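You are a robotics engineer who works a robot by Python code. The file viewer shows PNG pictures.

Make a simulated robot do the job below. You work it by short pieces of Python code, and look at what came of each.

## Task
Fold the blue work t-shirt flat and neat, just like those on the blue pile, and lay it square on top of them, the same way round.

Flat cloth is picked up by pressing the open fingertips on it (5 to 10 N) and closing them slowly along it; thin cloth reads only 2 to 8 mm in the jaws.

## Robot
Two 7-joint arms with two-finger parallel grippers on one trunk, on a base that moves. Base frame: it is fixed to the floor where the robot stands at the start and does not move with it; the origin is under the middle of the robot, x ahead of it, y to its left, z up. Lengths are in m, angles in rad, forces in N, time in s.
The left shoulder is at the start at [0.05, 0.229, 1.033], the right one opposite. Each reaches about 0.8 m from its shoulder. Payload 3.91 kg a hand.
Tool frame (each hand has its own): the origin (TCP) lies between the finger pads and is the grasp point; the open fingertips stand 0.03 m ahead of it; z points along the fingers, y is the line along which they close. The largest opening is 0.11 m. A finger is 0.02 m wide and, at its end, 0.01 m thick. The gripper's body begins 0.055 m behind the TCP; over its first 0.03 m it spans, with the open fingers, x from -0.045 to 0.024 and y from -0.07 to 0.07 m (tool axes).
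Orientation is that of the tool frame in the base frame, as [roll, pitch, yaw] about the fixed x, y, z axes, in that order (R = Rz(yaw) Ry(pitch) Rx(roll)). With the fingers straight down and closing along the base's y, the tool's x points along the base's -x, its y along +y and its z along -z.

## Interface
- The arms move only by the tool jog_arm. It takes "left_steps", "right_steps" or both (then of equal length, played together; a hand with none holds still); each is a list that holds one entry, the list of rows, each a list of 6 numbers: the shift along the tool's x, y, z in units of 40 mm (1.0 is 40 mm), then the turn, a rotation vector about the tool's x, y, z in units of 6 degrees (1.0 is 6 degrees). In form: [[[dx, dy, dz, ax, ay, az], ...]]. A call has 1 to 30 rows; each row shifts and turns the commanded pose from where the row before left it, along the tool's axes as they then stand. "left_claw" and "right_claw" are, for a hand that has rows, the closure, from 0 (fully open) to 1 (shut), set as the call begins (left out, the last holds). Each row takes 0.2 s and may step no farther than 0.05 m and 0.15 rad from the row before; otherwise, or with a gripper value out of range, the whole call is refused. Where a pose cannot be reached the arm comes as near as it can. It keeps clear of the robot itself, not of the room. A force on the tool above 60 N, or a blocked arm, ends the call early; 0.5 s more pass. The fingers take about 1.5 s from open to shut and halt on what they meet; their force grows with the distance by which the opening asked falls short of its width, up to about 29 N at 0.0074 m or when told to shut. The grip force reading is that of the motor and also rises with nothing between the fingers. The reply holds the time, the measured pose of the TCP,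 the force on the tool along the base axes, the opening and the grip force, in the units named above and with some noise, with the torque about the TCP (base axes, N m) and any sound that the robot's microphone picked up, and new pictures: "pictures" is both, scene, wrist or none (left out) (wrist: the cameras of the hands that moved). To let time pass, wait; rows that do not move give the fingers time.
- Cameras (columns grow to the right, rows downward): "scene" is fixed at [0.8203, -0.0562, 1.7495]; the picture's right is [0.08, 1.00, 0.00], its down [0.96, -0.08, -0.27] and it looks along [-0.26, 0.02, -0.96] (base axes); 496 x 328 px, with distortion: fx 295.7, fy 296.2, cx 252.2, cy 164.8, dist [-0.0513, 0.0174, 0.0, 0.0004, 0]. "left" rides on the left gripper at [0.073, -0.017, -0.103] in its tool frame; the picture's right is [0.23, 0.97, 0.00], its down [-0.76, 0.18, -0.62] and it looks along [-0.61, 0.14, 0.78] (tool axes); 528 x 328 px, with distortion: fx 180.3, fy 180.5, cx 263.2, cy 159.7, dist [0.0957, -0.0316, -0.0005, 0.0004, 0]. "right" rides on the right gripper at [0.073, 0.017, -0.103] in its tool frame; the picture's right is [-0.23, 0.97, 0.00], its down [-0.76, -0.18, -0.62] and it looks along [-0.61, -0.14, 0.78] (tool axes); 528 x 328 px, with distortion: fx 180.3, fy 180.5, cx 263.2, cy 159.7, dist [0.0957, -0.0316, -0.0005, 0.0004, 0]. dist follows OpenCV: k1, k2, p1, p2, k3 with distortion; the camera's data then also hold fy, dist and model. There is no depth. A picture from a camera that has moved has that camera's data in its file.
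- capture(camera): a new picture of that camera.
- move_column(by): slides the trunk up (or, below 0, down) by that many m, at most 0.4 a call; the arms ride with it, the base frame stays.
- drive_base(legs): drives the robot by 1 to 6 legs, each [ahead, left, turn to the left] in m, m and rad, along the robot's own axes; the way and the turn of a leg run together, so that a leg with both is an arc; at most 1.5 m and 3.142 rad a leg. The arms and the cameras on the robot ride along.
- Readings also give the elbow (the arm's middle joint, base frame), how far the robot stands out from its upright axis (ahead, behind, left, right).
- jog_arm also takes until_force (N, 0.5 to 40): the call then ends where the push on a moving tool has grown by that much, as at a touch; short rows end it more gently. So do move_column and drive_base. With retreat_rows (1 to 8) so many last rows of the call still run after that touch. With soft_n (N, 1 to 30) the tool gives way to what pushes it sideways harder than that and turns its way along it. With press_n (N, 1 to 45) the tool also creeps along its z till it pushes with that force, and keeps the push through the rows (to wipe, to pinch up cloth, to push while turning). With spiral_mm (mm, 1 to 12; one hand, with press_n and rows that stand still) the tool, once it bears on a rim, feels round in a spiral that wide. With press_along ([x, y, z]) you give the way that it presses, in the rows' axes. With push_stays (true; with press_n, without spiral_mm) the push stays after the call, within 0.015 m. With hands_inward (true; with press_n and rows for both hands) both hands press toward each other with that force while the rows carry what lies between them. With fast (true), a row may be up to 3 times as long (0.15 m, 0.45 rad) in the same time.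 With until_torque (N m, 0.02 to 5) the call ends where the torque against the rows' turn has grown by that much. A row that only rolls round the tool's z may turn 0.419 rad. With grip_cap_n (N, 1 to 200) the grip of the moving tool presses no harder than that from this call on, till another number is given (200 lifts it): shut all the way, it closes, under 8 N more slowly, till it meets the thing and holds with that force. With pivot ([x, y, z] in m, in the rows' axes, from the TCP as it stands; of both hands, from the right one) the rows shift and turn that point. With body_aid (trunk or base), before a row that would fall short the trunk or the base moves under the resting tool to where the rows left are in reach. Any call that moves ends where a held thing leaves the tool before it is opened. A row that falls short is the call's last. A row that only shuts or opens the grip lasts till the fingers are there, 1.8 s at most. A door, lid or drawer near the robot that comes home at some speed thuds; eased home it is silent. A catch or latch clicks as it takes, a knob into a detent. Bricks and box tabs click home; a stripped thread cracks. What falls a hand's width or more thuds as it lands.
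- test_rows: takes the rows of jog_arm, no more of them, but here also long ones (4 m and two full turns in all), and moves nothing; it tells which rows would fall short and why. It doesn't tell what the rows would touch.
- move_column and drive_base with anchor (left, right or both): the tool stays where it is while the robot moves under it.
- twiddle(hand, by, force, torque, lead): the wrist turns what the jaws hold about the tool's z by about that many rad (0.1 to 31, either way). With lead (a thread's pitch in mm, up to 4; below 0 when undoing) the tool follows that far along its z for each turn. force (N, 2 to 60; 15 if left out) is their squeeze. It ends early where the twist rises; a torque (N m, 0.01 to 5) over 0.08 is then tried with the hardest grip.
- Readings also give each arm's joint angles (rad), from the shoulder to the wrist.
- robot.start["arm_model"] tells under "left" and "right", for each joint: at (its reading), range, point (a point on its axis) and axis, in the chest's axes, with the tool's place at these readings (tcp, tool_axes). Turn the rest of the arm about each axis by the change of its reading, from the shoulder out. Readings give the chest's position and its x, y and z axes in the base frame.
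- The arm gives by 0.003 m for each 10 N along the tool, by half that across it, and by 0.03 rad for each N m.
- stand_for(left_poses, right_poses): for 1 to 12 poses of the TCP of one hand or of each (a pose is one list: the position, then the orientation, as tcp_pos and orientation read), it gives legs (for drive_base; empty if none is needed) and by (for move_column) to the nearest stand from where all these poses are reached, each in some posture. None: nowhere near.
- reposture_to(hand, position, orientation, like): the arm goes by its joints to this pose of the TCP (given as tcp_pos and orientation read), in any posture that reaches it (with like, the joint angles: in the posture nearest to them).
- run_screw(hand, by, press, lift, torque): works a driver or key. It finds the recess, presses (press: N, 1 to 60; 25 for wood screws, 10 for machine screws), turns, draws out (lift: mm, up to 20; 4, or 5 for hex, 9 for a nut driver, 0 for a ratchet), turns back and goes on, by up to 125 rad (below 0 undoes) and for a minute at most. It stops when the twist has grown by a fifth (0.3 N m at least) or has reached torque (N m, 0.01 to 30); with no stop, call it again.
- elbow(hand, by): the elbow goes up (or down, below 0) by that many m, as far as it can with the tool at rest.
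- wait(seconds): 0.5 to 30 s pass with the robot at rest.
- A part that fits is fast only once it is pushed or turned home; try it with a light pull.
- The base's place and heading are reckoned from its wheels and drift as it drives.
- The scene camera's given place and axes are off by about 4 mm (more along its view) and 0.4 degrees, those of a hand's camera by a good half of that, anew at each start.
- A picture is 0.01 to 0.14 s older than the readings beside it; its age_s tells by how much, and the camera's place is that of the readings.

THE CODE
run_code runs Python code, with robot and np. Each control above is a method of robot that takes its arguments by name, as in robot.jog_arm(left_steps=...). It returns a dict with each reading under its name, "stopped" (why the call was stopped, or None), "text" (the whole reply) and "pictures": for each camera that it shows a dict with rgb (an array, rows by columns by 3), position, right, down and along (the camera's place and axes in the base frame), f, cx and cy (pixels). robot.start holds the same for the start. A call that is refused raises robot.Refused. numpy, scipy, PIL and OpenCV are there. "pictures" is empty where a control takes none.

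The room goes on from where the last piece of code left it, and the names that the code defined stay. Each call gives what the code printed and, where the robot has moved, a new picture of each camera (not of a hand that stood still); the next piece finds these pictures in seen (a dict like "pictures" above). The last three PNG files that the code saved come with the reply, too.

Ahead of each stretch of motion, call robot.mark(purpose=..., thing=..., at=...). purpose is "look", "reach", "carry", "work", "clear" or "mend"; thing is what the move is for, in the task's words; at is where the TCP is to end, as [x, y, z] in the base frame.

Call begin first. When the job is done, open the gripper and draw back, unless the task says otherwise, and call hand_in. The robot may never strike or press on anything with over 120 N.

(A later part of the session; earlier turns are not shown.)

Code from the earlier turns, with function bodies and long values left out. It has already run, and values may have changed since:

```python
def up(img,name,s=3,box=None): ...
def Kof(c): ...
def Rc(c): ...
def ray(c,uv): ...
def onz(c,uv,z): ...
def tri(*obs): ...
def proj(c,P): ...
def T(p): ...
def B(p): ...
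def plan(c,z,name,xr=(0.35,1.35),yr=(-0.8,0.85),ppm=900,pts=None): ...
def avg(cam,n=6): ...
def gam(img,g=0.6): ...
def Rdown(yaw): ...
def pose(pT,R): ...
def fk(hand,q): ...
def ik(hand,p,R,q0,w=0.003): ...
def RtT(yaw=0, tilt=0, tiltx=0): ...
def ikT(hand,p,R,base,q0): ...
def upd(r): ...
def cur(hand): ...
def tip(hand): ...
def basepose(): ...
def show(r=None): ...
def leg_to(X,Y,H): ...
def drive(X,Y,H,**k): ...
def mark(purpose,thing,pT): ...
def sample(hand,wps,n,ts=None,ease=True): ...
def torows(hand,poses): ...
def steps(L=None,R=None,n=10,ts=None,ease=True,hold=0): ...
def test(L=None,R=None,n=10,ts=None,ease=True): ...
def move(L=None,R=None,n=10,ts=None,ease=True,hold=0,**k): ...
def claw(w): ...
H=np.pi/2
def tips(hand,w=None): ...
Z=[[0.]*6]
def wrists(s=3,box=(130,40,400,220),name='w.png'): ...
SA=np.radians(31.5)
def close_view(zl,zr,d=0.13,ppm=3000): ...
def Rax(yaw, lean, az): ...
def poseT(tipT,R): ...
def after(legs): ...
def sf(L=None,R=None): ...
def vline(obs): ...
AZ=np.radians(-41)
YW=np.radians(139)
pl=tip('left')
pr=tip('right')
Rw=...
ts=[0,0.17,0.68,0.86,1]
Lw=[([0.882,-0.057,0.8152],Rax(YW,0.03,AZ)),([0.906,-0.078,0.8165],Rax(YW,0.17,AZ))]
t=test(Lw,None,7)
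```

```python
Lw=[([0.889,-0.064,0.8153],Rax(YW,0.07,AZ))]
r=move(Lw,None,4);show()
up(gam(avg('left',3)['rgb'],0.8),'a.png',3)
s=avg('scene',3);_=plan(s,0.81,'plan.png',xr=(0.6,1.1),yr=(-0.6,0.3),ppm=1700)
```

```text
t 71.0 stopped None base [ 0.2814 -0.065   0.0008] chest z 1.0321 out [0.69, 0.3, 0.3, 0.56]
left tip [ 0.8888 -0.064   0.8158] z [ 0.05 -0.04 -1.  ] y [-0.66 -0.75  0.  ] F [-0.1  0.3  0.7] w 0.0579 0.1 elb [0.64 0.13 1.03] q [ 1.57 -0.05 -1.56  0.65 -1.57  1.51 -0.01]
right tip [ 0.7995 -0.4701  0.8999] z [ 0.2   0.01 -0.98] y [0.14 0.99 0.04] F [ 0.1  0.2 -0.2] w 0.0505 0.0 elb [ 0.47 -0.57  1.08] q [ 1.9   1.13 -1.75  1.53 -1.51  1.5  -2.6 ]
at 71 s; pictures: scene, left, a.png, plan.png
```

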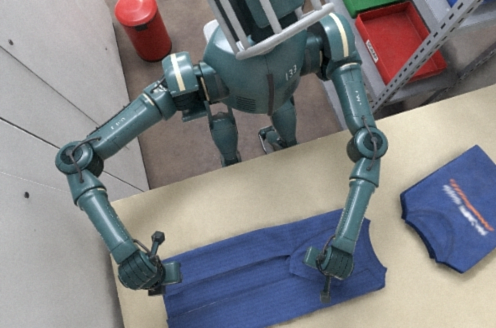

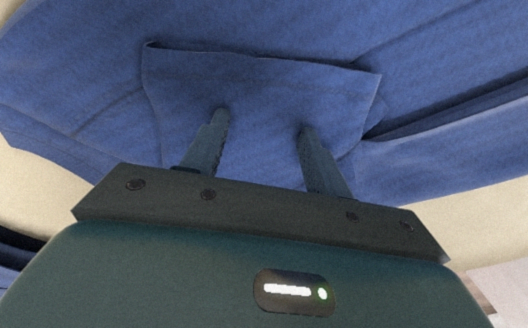

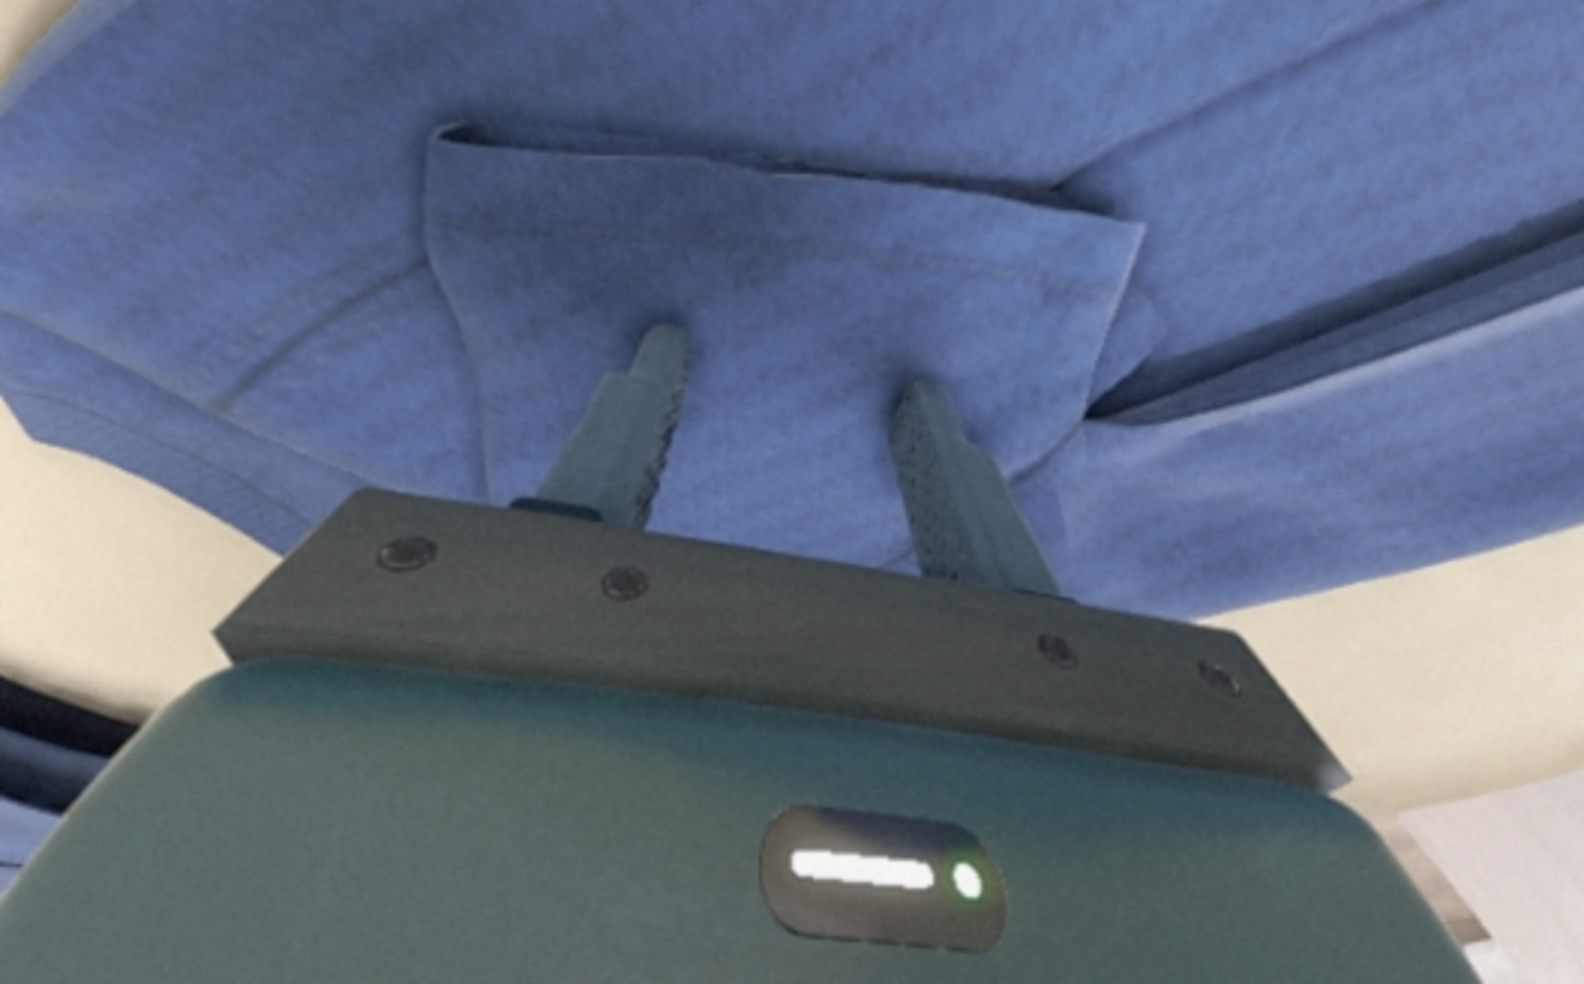

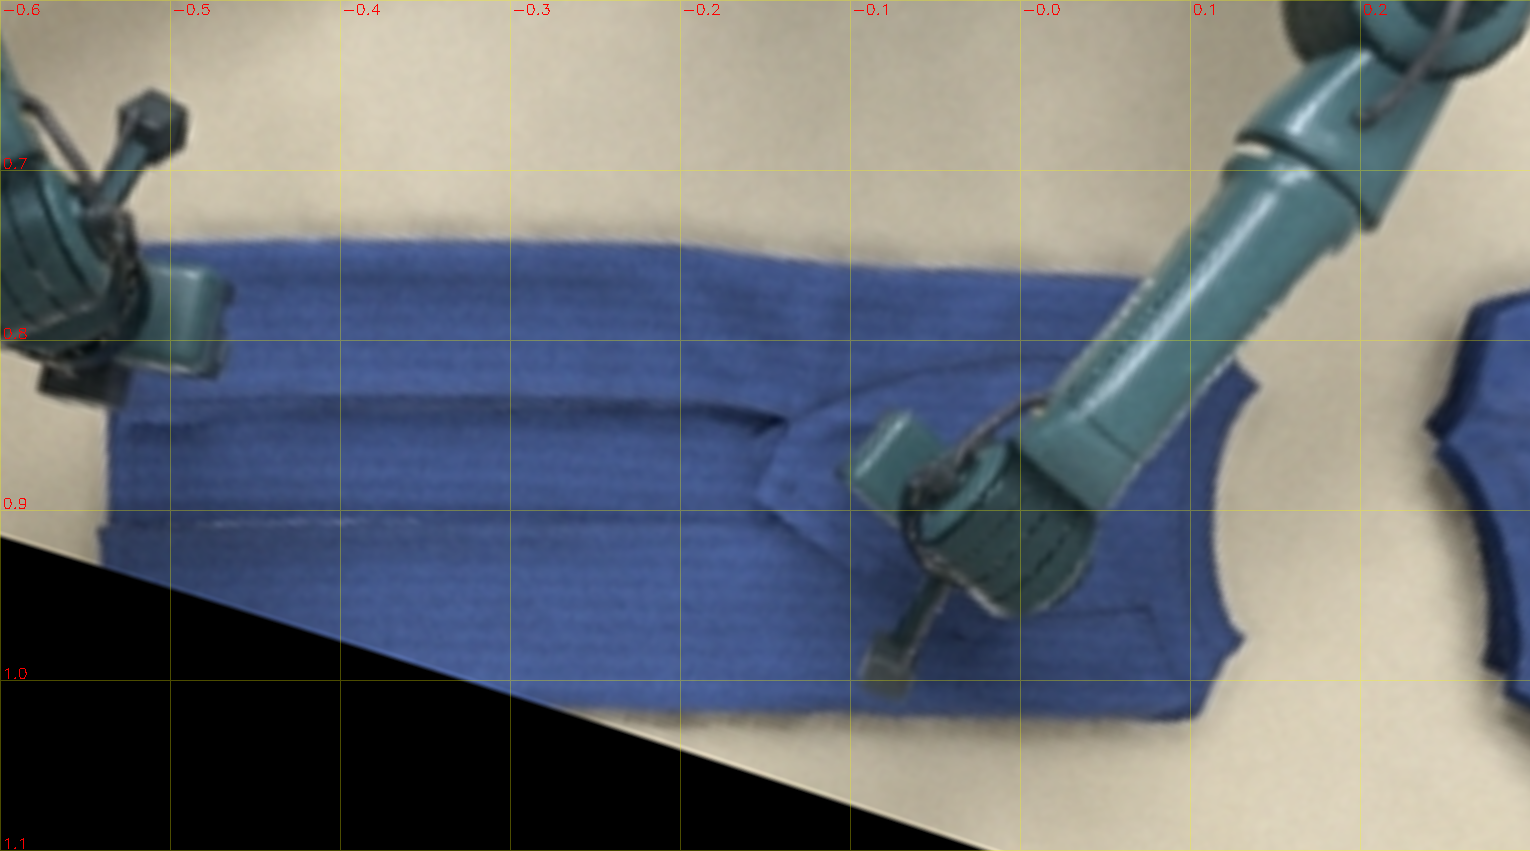

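```python
Lw=[([0.862,-0.049,0.8155],Rax(YW,0.0,AZ))]
r=move(Lw,None,5);show()
up(gam(avg('left',3)['rgb'],0.8),'a.png',2)
s=avg('scene',3);_=plan(s,0.81,'plan.png',xr=(0.6,1.1),yr=(-0.6,0.3),ppm=1700)
```

```text
t 72.5 stopped None base [ 0.2814 -0.065   0.0008] chest z 1.0322 out [0.68, 0.3, 0.3, 0.56]
left tip [ 0.8624 -0.0493  0.8153] z [ 0.01 -0.01 -1.  ] y [-0.66 -0.75  0.  ] F [0.3 0.4 0.7] w 0.0579 0.1 elb [0.64 0.15 1.03] q [ 1.58  0.04 -1.57  0.85 -1.56  1.57  0.09]
right tip [ 0.7996 -0.4699  0.9   ] z [ 0.2   0.   -0.98] y [0.14 0.99 0.03] F [-0.2  0.5 -0.4] w 0.0505 0.1 elb [ 0.47 -0.57  1.08] q [ 1.9   1.13 -1.75  1.53 -1.51  1.5  -2.6 ]
at 73 s; pictures: scene, left, a.png, plan.png
```

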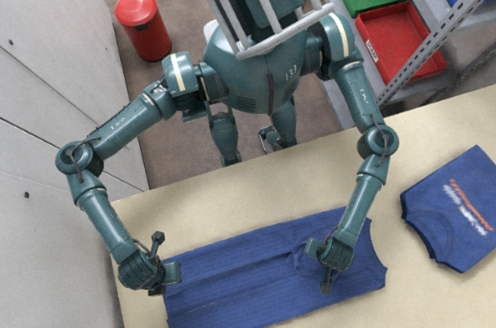

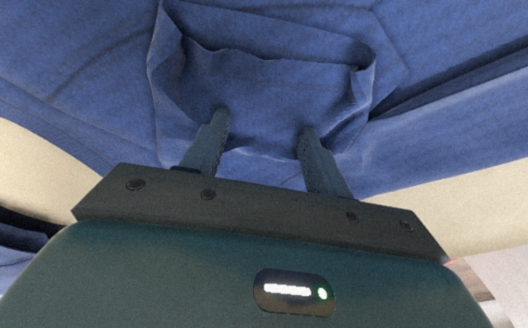

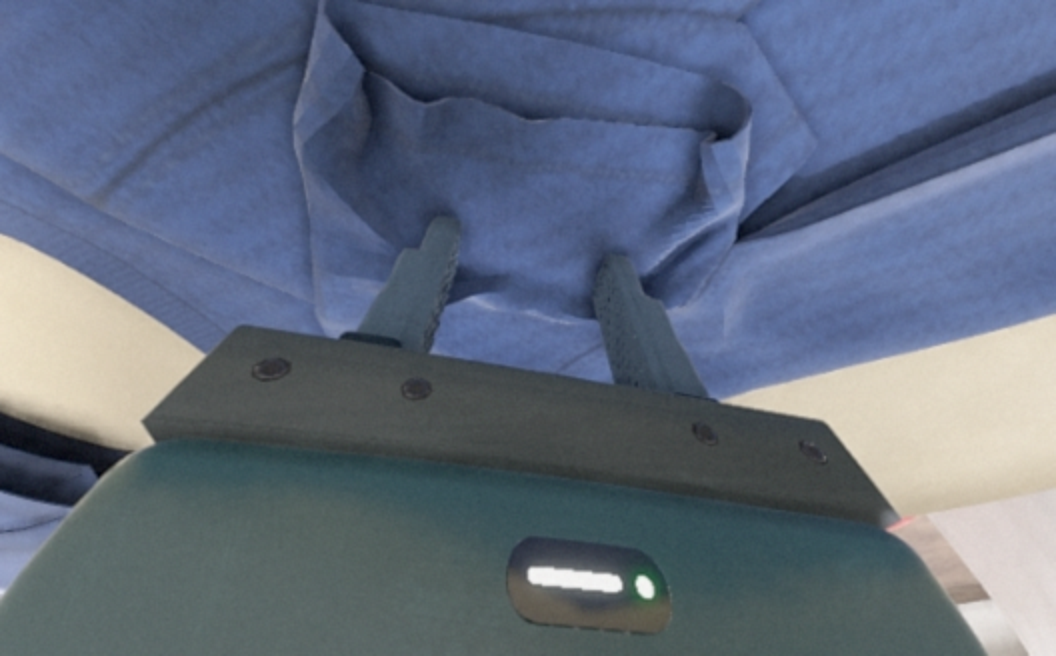

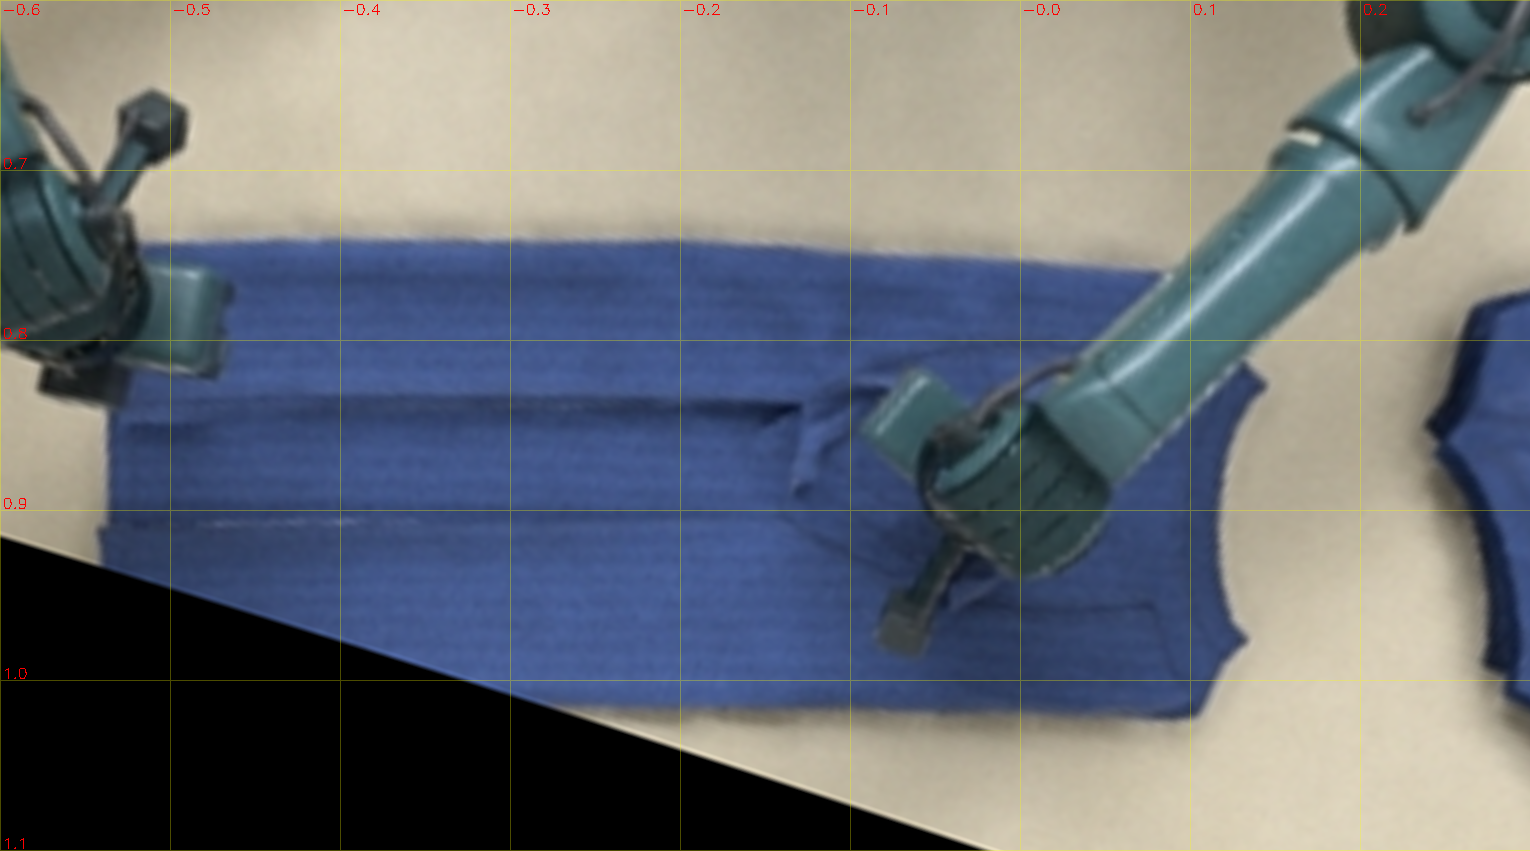

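```python
Lw=[([0.882,-0.062,0.8158],Rax(YW,0.04,AZ))]
r=move(Lw,None,4);show()
up(gam(avg('left',3)['rgb'],0.8),'a.png',2)
s=avg('scene',3);_=plan(s,0.81,'plan.png',xr=(0.6,1.1),yr=(-0.6,0.3),ppm=1700)
```

```text
t 73.8 stopped None base [ 0.2814 -0.065   0.0008] chest z 1.0321 out [0.69, 0.3, 0.3, 0.56]
left tip [ 0.8814 -0.0613  0.8157] z [ 0.03 -0.02 -1.  ] y [-0.66 -0.75 -0.  ] F [-0.2  0.8  0.4] w 0.0579 0.0 elb [0.64 0.13 1.03] q [ 1.58 -0.05 -1.57  0.67 -1.57  1.54  0.  ]
right tip [ 0.7996 -0.47    0.9   ] z [ 0.2   0.   -0.98] y [0.14 0.99 0.03] F [ 0.1  0.1 -0.2] w 0.0505 0.0 elb [ 0.47 -0.57  1.08] q [ 1.9   1.13 -1.75  1.53 -1.51  1.5  -2.6 ]
at 74 s; pictures: scene, left, a.png, plan.png
```

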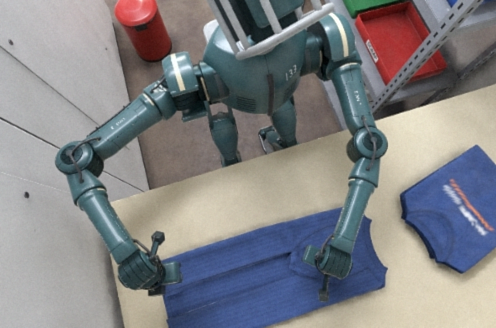

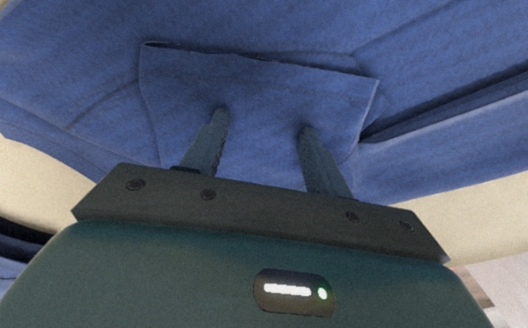

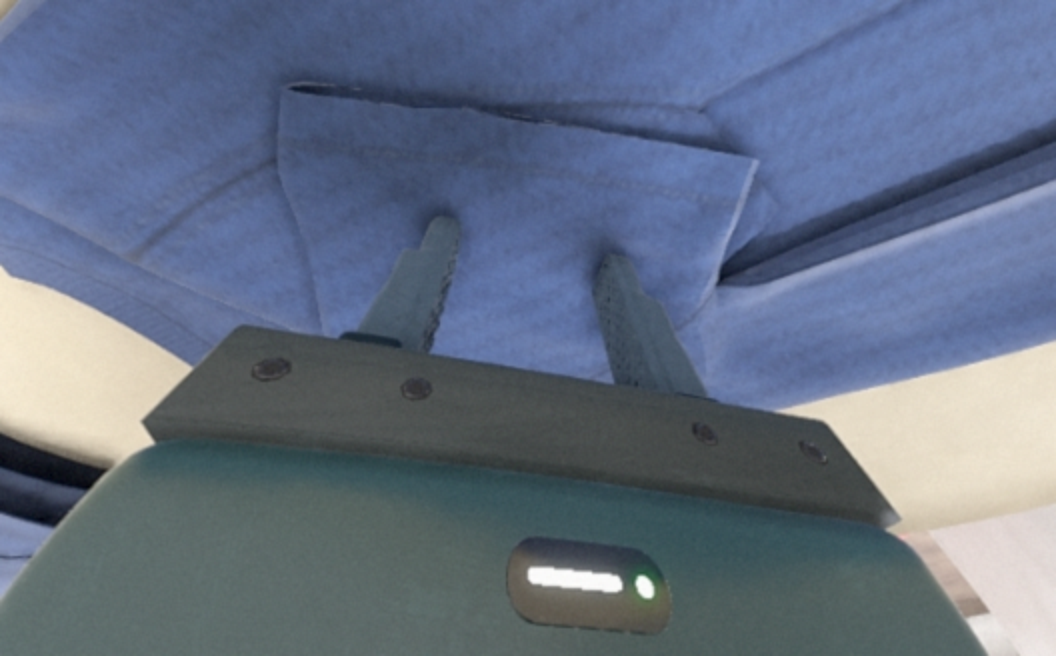

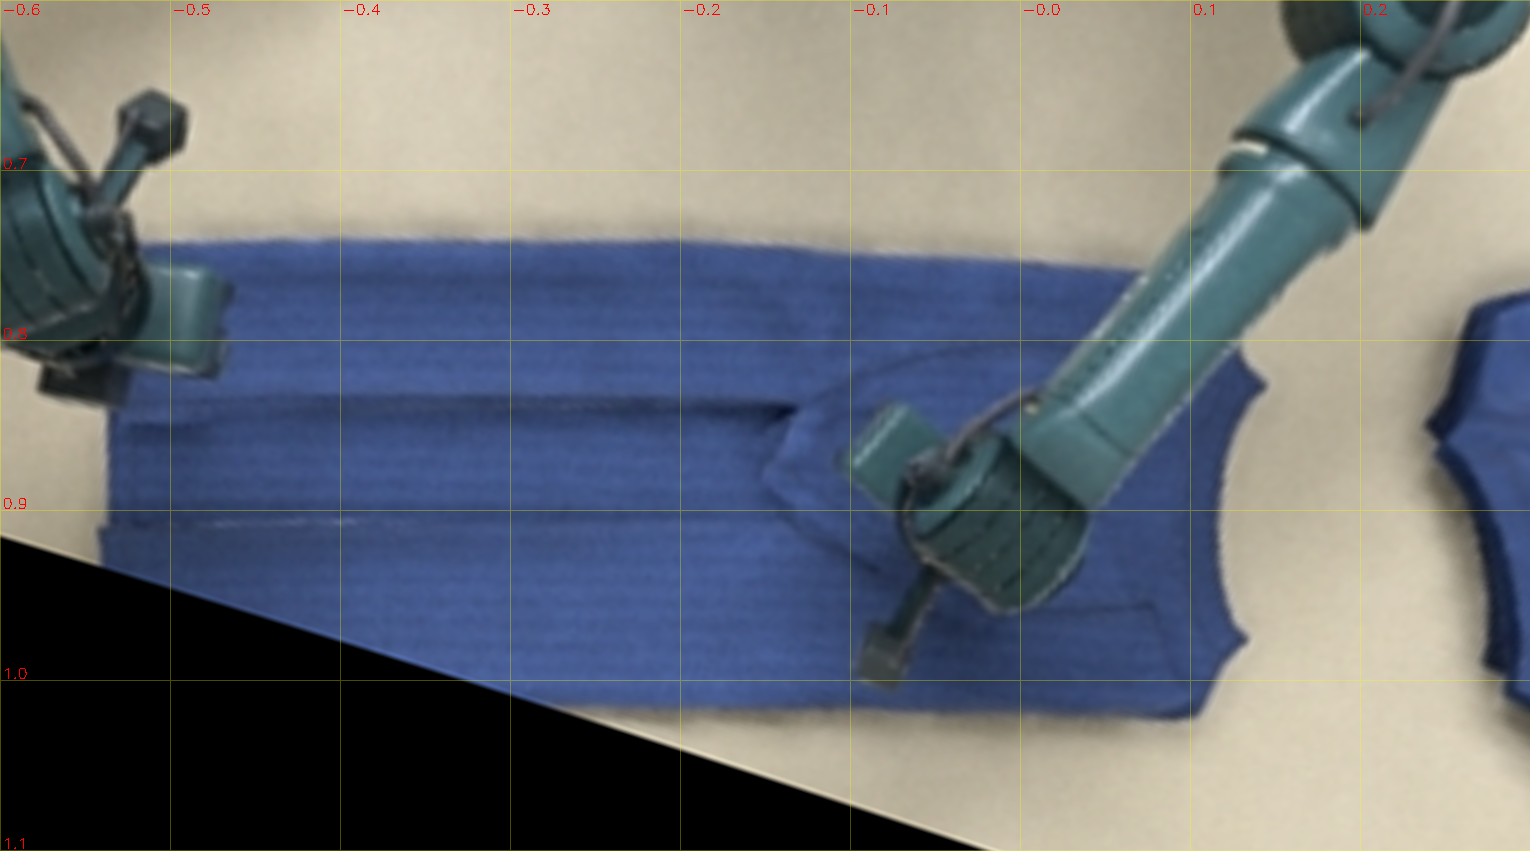

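```python
mark('reach','blue work t-shirt',[0.985,-0.505,0.84])
pl=tip('left')
Lw=[(pl+[0,0,0.035],Rax(YW+0.05,0.06,AZ)),([0.91,-0.12,0.91],RtT(np.pi-0.1,0.3))]
Rw=[([0.795,-0.472,0.90],RtT(-0.12,0.19)),([0.78,-0.48,0.89],RtT(0,0.15))]
ts=[0,0.3,1]
t=test(Lw,Rw,8,ts)
if 'every row' in t:
    r=move(Lw,Rw,8,ts,left_claw=claw(0.046),right_claw=claw(0.046));show()
    r=drive(0.295,-0.26,np.radians(-45),anchor='both');show();print(r['text'][-400:])
    s=avg('scene',3);_=plan(s,0.81,'plan.png',xr=(0.6,1.1),yr=(-0.6,0.3),ppm=1700)
```

```text
every row is in reach
t 75.8 stopped None base [ 0.2814 -0.065   0.0008] chest z 1.0321 out [0.69, 0.3, 0.3, 0.57]
left tip [ 0.91   -0.12    0.9093] z [ 0.29 -0.   -0.96] y [-0.1  -0.99 -0.03] F [-0.5  0.5  0. ] w 0.0457 0.1 elb [0.62 0.08 1.08] q [ 1.74 -0.21 -1.57  0.58 -1.66  1.48  0.69]
right tip [ 0.7798 -0.4805  0.8897] z [ 0.15 -0.   -0.99] y [-0.  1. -0.] F [0.4 0.2 0.2] w 0.0454 0.0 elb [ 0.46 -0.58  1.07] q [ 1.88  1.17 -1.75  1.56 -1.51  1.54 -2.76]
t 82.7 stopped None base [ 0.2945 -0.2581 -0.8082] chest z 1.0323 out [0.55, 0.3, 0.59, 0.3]
left tip [ 0.9148 -0.1319  0.9097] z [ 0.29 -0.01 -0.96] y [-0.12 -0.99 -0.03] F [0.2 0.4 0.2] w 0.0457 0.0 elb [0.69 0.1  1.02] q [ 1.88  1.77 -1.54  1.98 -1.74  1.74  0.84]
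right tip [ 0.7761 -0.4885  0.8903] z [ 0.15 -0.01 -0.99] y [ 0.03  1.   -0.  ] F [0.5 0.2 0. ] w 0.0454 0.0 elb [ 0.45 -0.55  1.09] q [ 1.78 -0.4  -1.63  0.7  -1.39  1.48 -2.82]
dth: 0.0454
right_finger_force: 0.0
right_joint angles: [1.775, -0.401, -1.634, 0.702, -1.393, 1.48, -2.822]
right_elbow: [0.563, -0.4401, 1.0878]
trunk travel left (down, up): [-0.252, 0.251]
robot x, y, heading: [0.3447, -0.1858, -0.583]
stands out: [0.55, 0.3, 0.59, 0.3]
chest position: [0.3434, -0.188, 1.0323]
chest axes: [[0.835, -0.5502, 0.0001], [0.5502, 0.835, -0.0002], [0.0, 0.0002, 1.0]]
at 83 s; pictures: scene, right, left, plan.png
```

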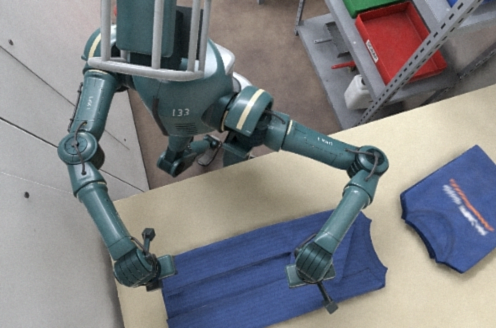

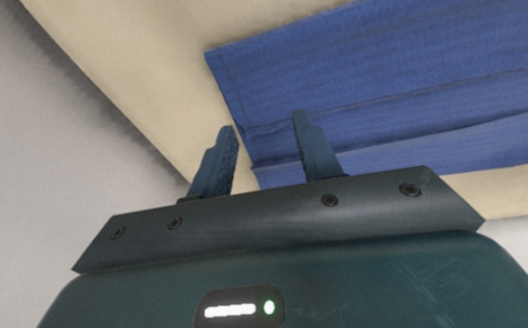

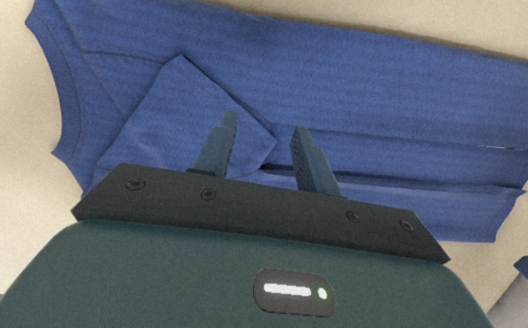

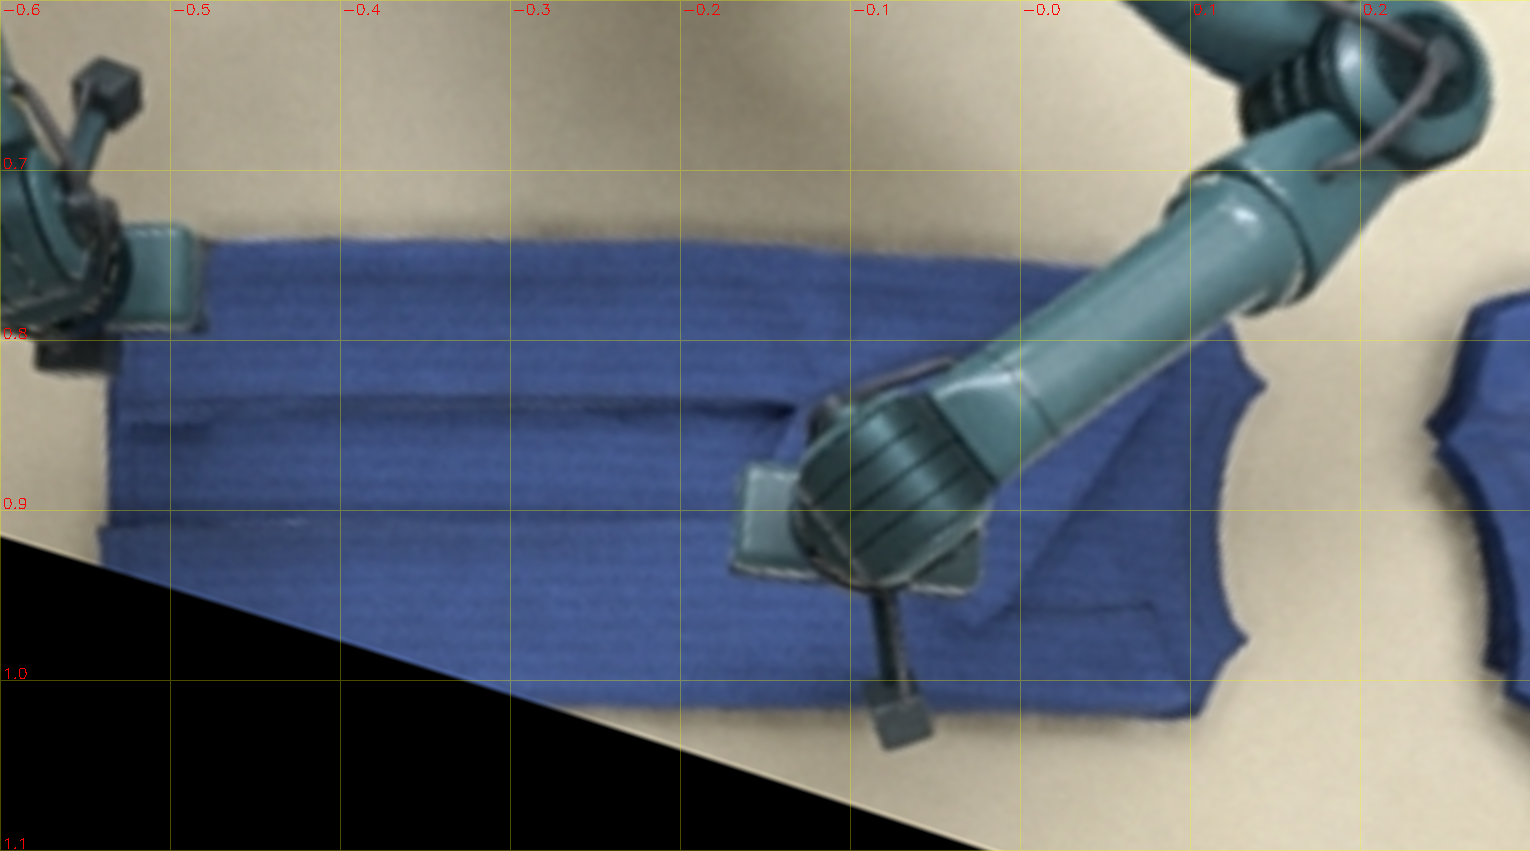

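```python
Lw=[([0.97,-0.40,0.895],RtT(np.pi,0.26)),([0.988,-0.50,0.845],RtT(np.pi,0.25))]
Rw=[([0.775,-0.497,0.87],RtT(0,0.14)),([0.775,-0.50,0.842],RtT(0,0.13))]
ts=[0,0.7,1]
t=test(Lw,Rw,12,ts)
if 'every row' in t:
    r=move(Lw,Rw,12,ts);show()
    close_view(0.812,0.81)
```

```text
every row is in reach
t 85.6 stopped None base [ 0.2945 -0.2581 -0.8082] chest z 1.0343 out [0.7, 0.3, 0.43, 0.3]
left tip [ 0.9879 -0.4991  0.844 ] z [ 0.25  0.   -0.97] y [-0. -1. -0.] F [0.2 0.7 0.1] w 0.0457 0.0 elb [ 0.79 -0.24  1.05] q [ 1.62  0.55 -1.6   0.86 -1.76  1.49  1.13]
right tip [ 0.7749 -0.5003  0.8414] z [ 0.14 -0.   -0.99] y [-0.  1. -0.] F [0.6 0.3 0.2] w 0.0454 0.0 elb [ 0.45 -0.56  1.06] q [ 1.68 -0.38 -1.68  0.71 -1.43  1.42 -2.86]
at 86 s; pictures: scene, right, left, a.png
```

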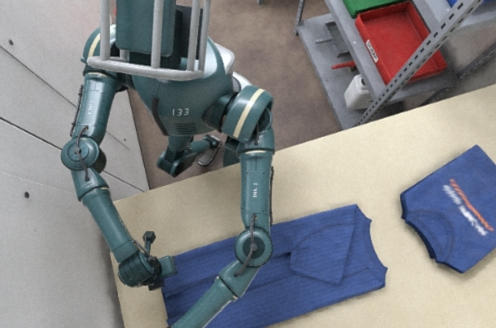

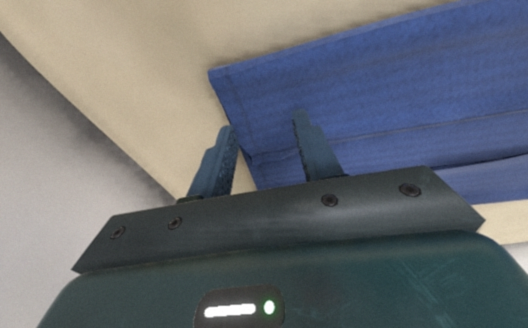

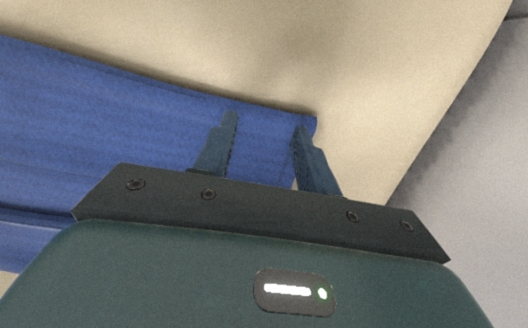

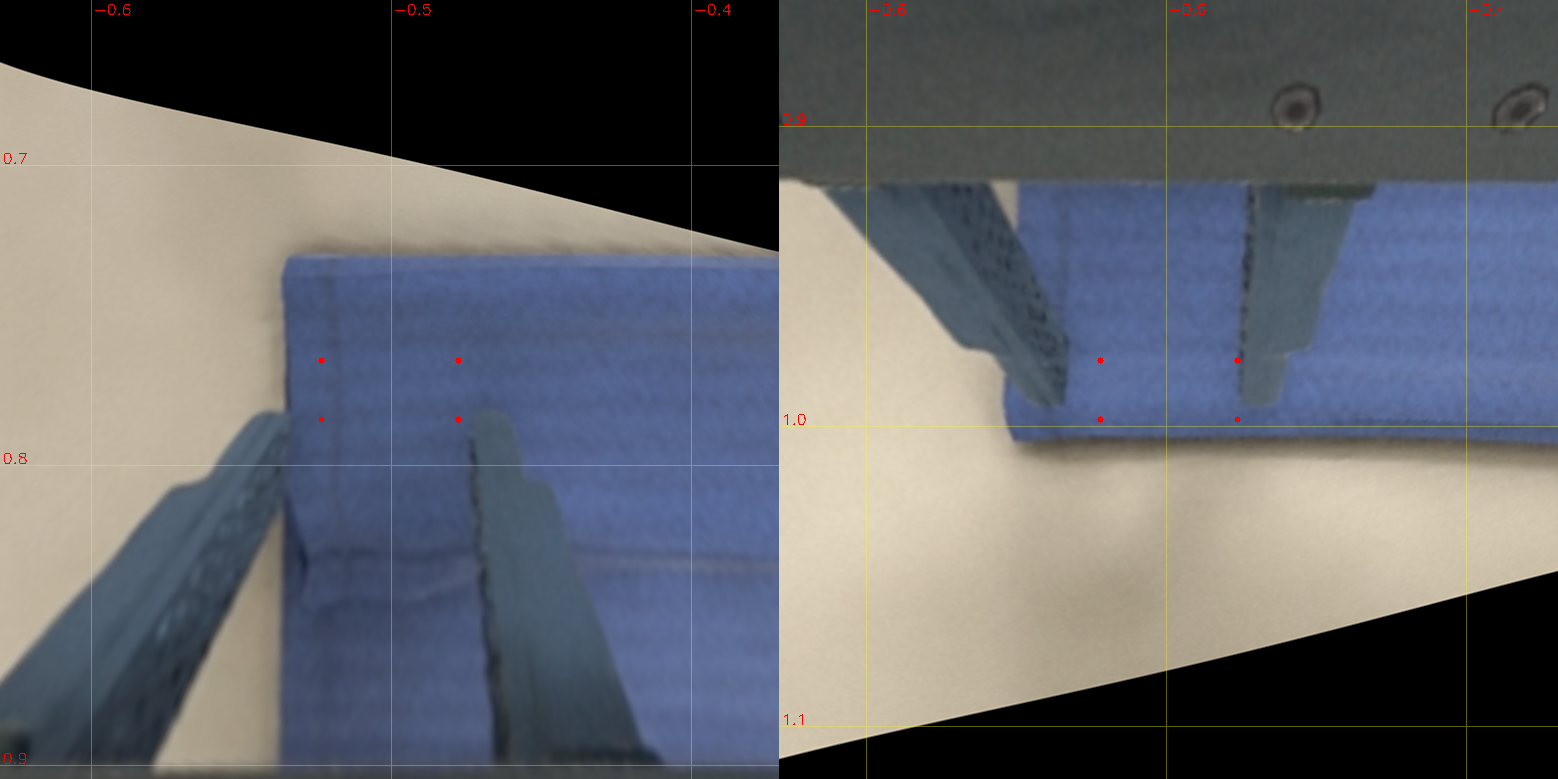

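```python
Lw=[([0.966,-0.517,0.826],RtT(np.pi,0.18))];Rw=[([0.768,-0.505,0.824],RtT(0,0.13))]
t=test(Lw,Rw,3)
if 'every row' in t:
    r=move(Lw,Rw,3);show()
    r=upd(robot.jog_arm(left_steps=[Z*8],right_steps=[Z*8],press_n=8));show()
    wrists(name='w0.png',box=(130,20,400,200))
```

```text
every row is in reach
t 86.6 stopped None base [ 0.2945 -0.2581 -0.8082] chest z 1.0343 out [0.7, 0.3, 0.41, 0.3]
left tip [ 0.9661 -0.518   0.8269] z [ 0.18  0.   -0.98] y [ 0. -1. -0.] F [0.1 0.6 0.4] w 0.0457 0.0 elb [ 0.78 -0.26  1.04] q [ 1.59  0.48 -1.58  0.8  -1.72  1.5   1.13]
right tip [ 0.7678 -0.5045  0.8245] z [ 0.13  0.   -0.99] y [0. 1. 0.] F [0.3 0.7 0.3] w 0.0454 0.1 elb [ 0.45 -0.57  1.06] q [ 1.65 -0.35 -1.7   0.77 -1.44  1.4  -2.84]
t 88.5 stopped None base [ 0.2945 -0.2581 -0.8082] chest z 1.0344 out [0.7, 0.3, 0.41, 0.3]
left tip [ 0.969  -0.5185  0.8111] z [ 0.18 -0.01 -0.98] y [-0.   -1.    0.01] F [-1.7  0.9  7.7] w 0.0457 0.1 elb [ 0.78 -0.26  1.03] q [ 1.56  0.48 -1.59  0.78 -1.72  1.47  1.12]
right tip [ 0.7699 -0.5045  0.8073] z [ 0.13  0.   -0.99] y [-0.  1.  0.] F [-1.   0.7  6.9] w 0.0454 0.1 elb [ 0.45 -0.57  1.04] q [ 1.62 -0.36 -1.72  0.74 -1.45  1.37 -2.86]
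at 89 s; pictures: scene, right, left, w0.png
```

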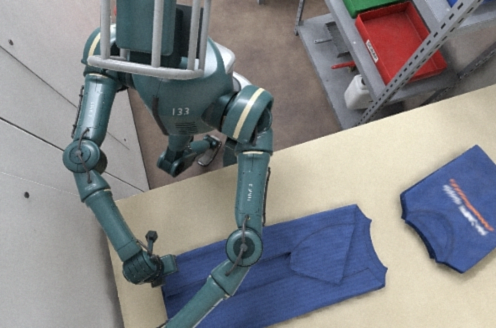

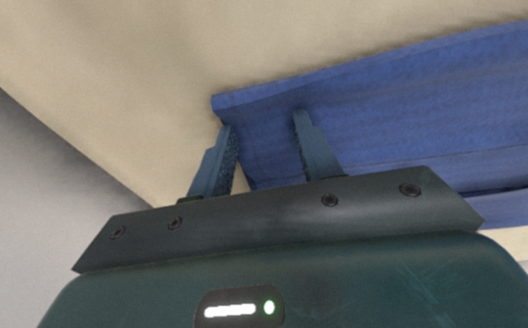

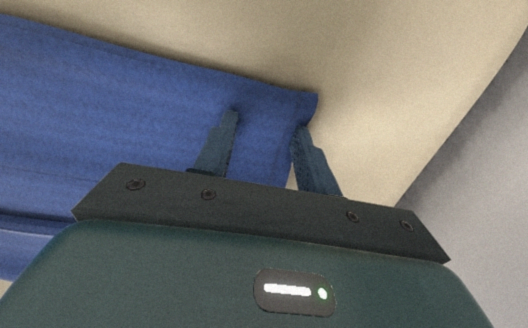

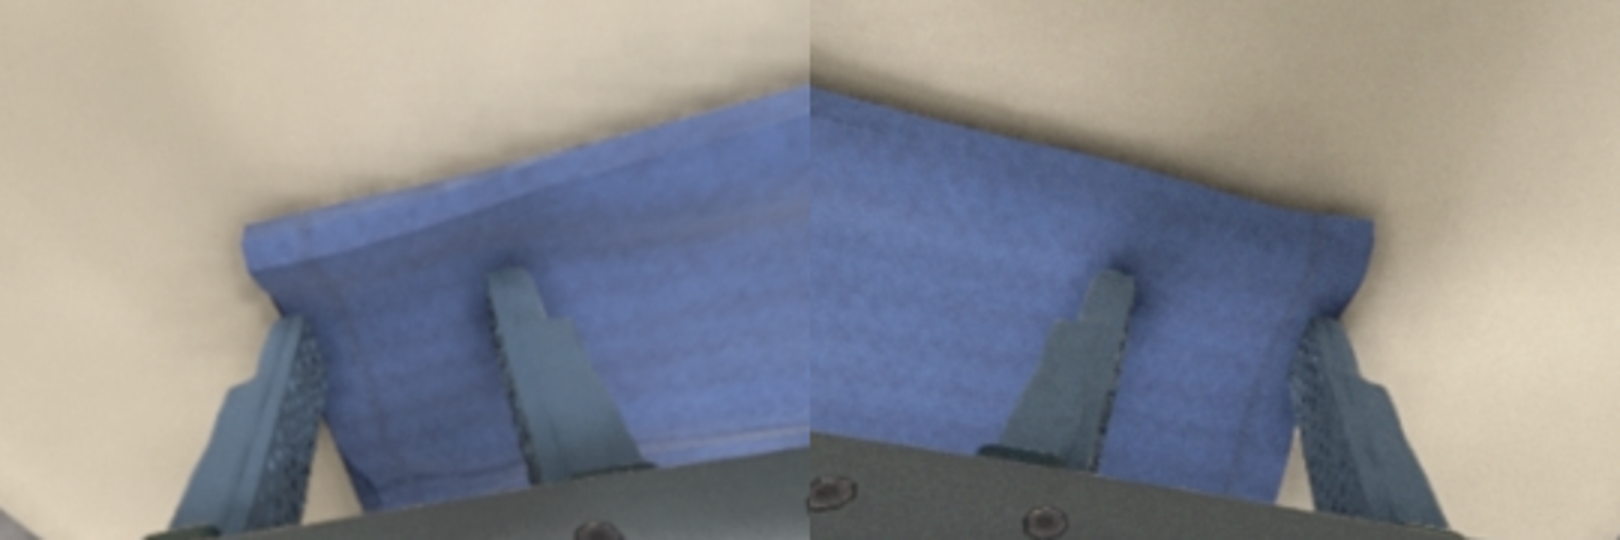

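```python
r=upd(robot.jog_arm(left_steps=[Z*3],right_steps=[Z*3],left_claw=1.0,right_claw=1.0,press_n=8));show()
wrists(box=(130,20,400,200))
s=avg('scene',3);_=plan(s,0.81,'plan.png',xr=(0.6,1.1),yr=(-0.6,0.3),ppm=1700)
```

```text
t 94.1 stopped None base [ 0.2945 -0.2581 -0.8082] chest z 1.0343 out [0.7, 0.3, 0.41, 0.3]
left tip [ 0.9693 -0.5188  0.8112] z [ 0.19 -0.   -0.98] y [-0. -1.  0.] F [ 0.7 -0.1  7.8] w 0.0075 21.3 elb [ 0.78 -0.26  1.03] q [ 1.56  0.48 -1.59  0.78 -1.73  1.47  1.12]
right tip [ 0.7704 -0.5041  0.8069] z [ 0.13  0.   -0.99] y [0. 1. 0.] F [1.  1.1 7.9] w 0.0032 8.0 elb [ 0.45 -0.57  1.04] q [ 1.62 -0.36 -1.72  0.74 -1.45  1.37 -2.85]
at 95 s; pictures: scene, right, left, w.png, plan.png
```

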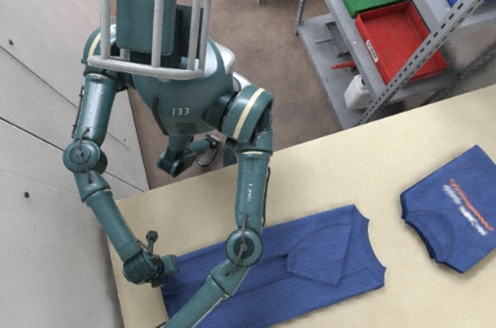

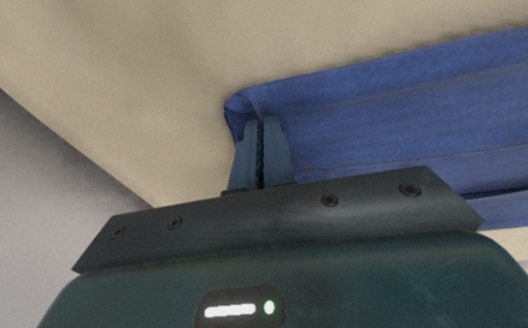

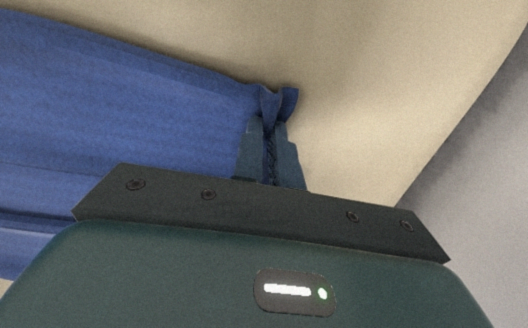

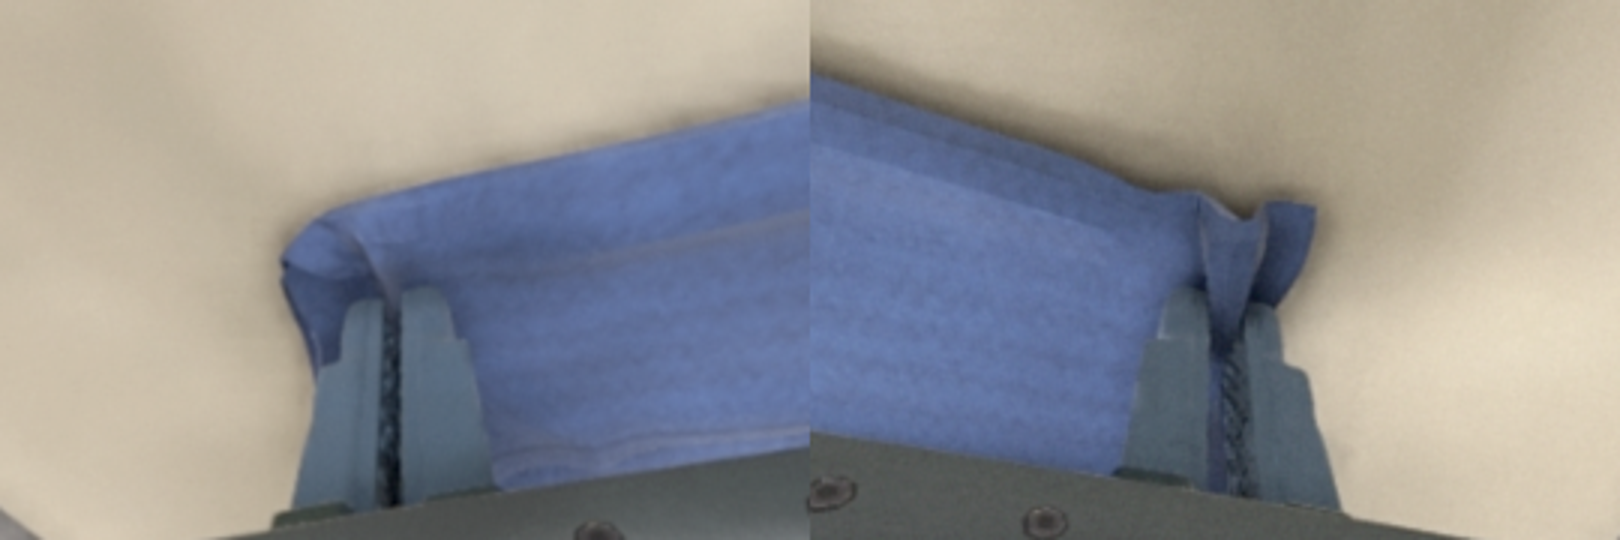

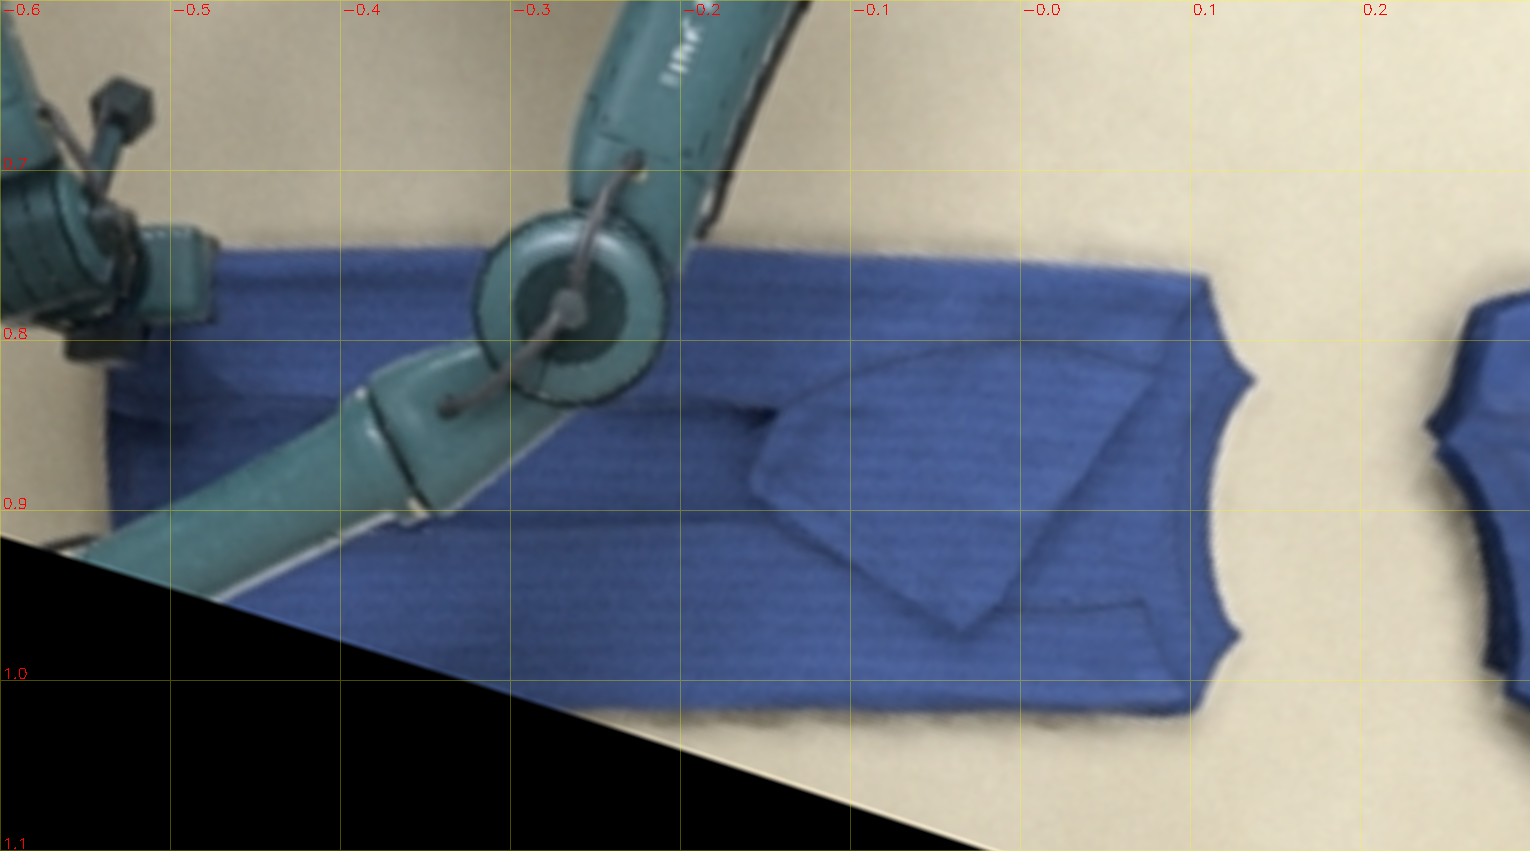

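```python
close_view(0.811,0.807,d=0.08,ppm=5000)
up(gam(avg('right',8)['rgb'],0.6),'b.png',8,(190,60,340,190))
```

```text
at 95 s; pictures: a.png, b.png
```

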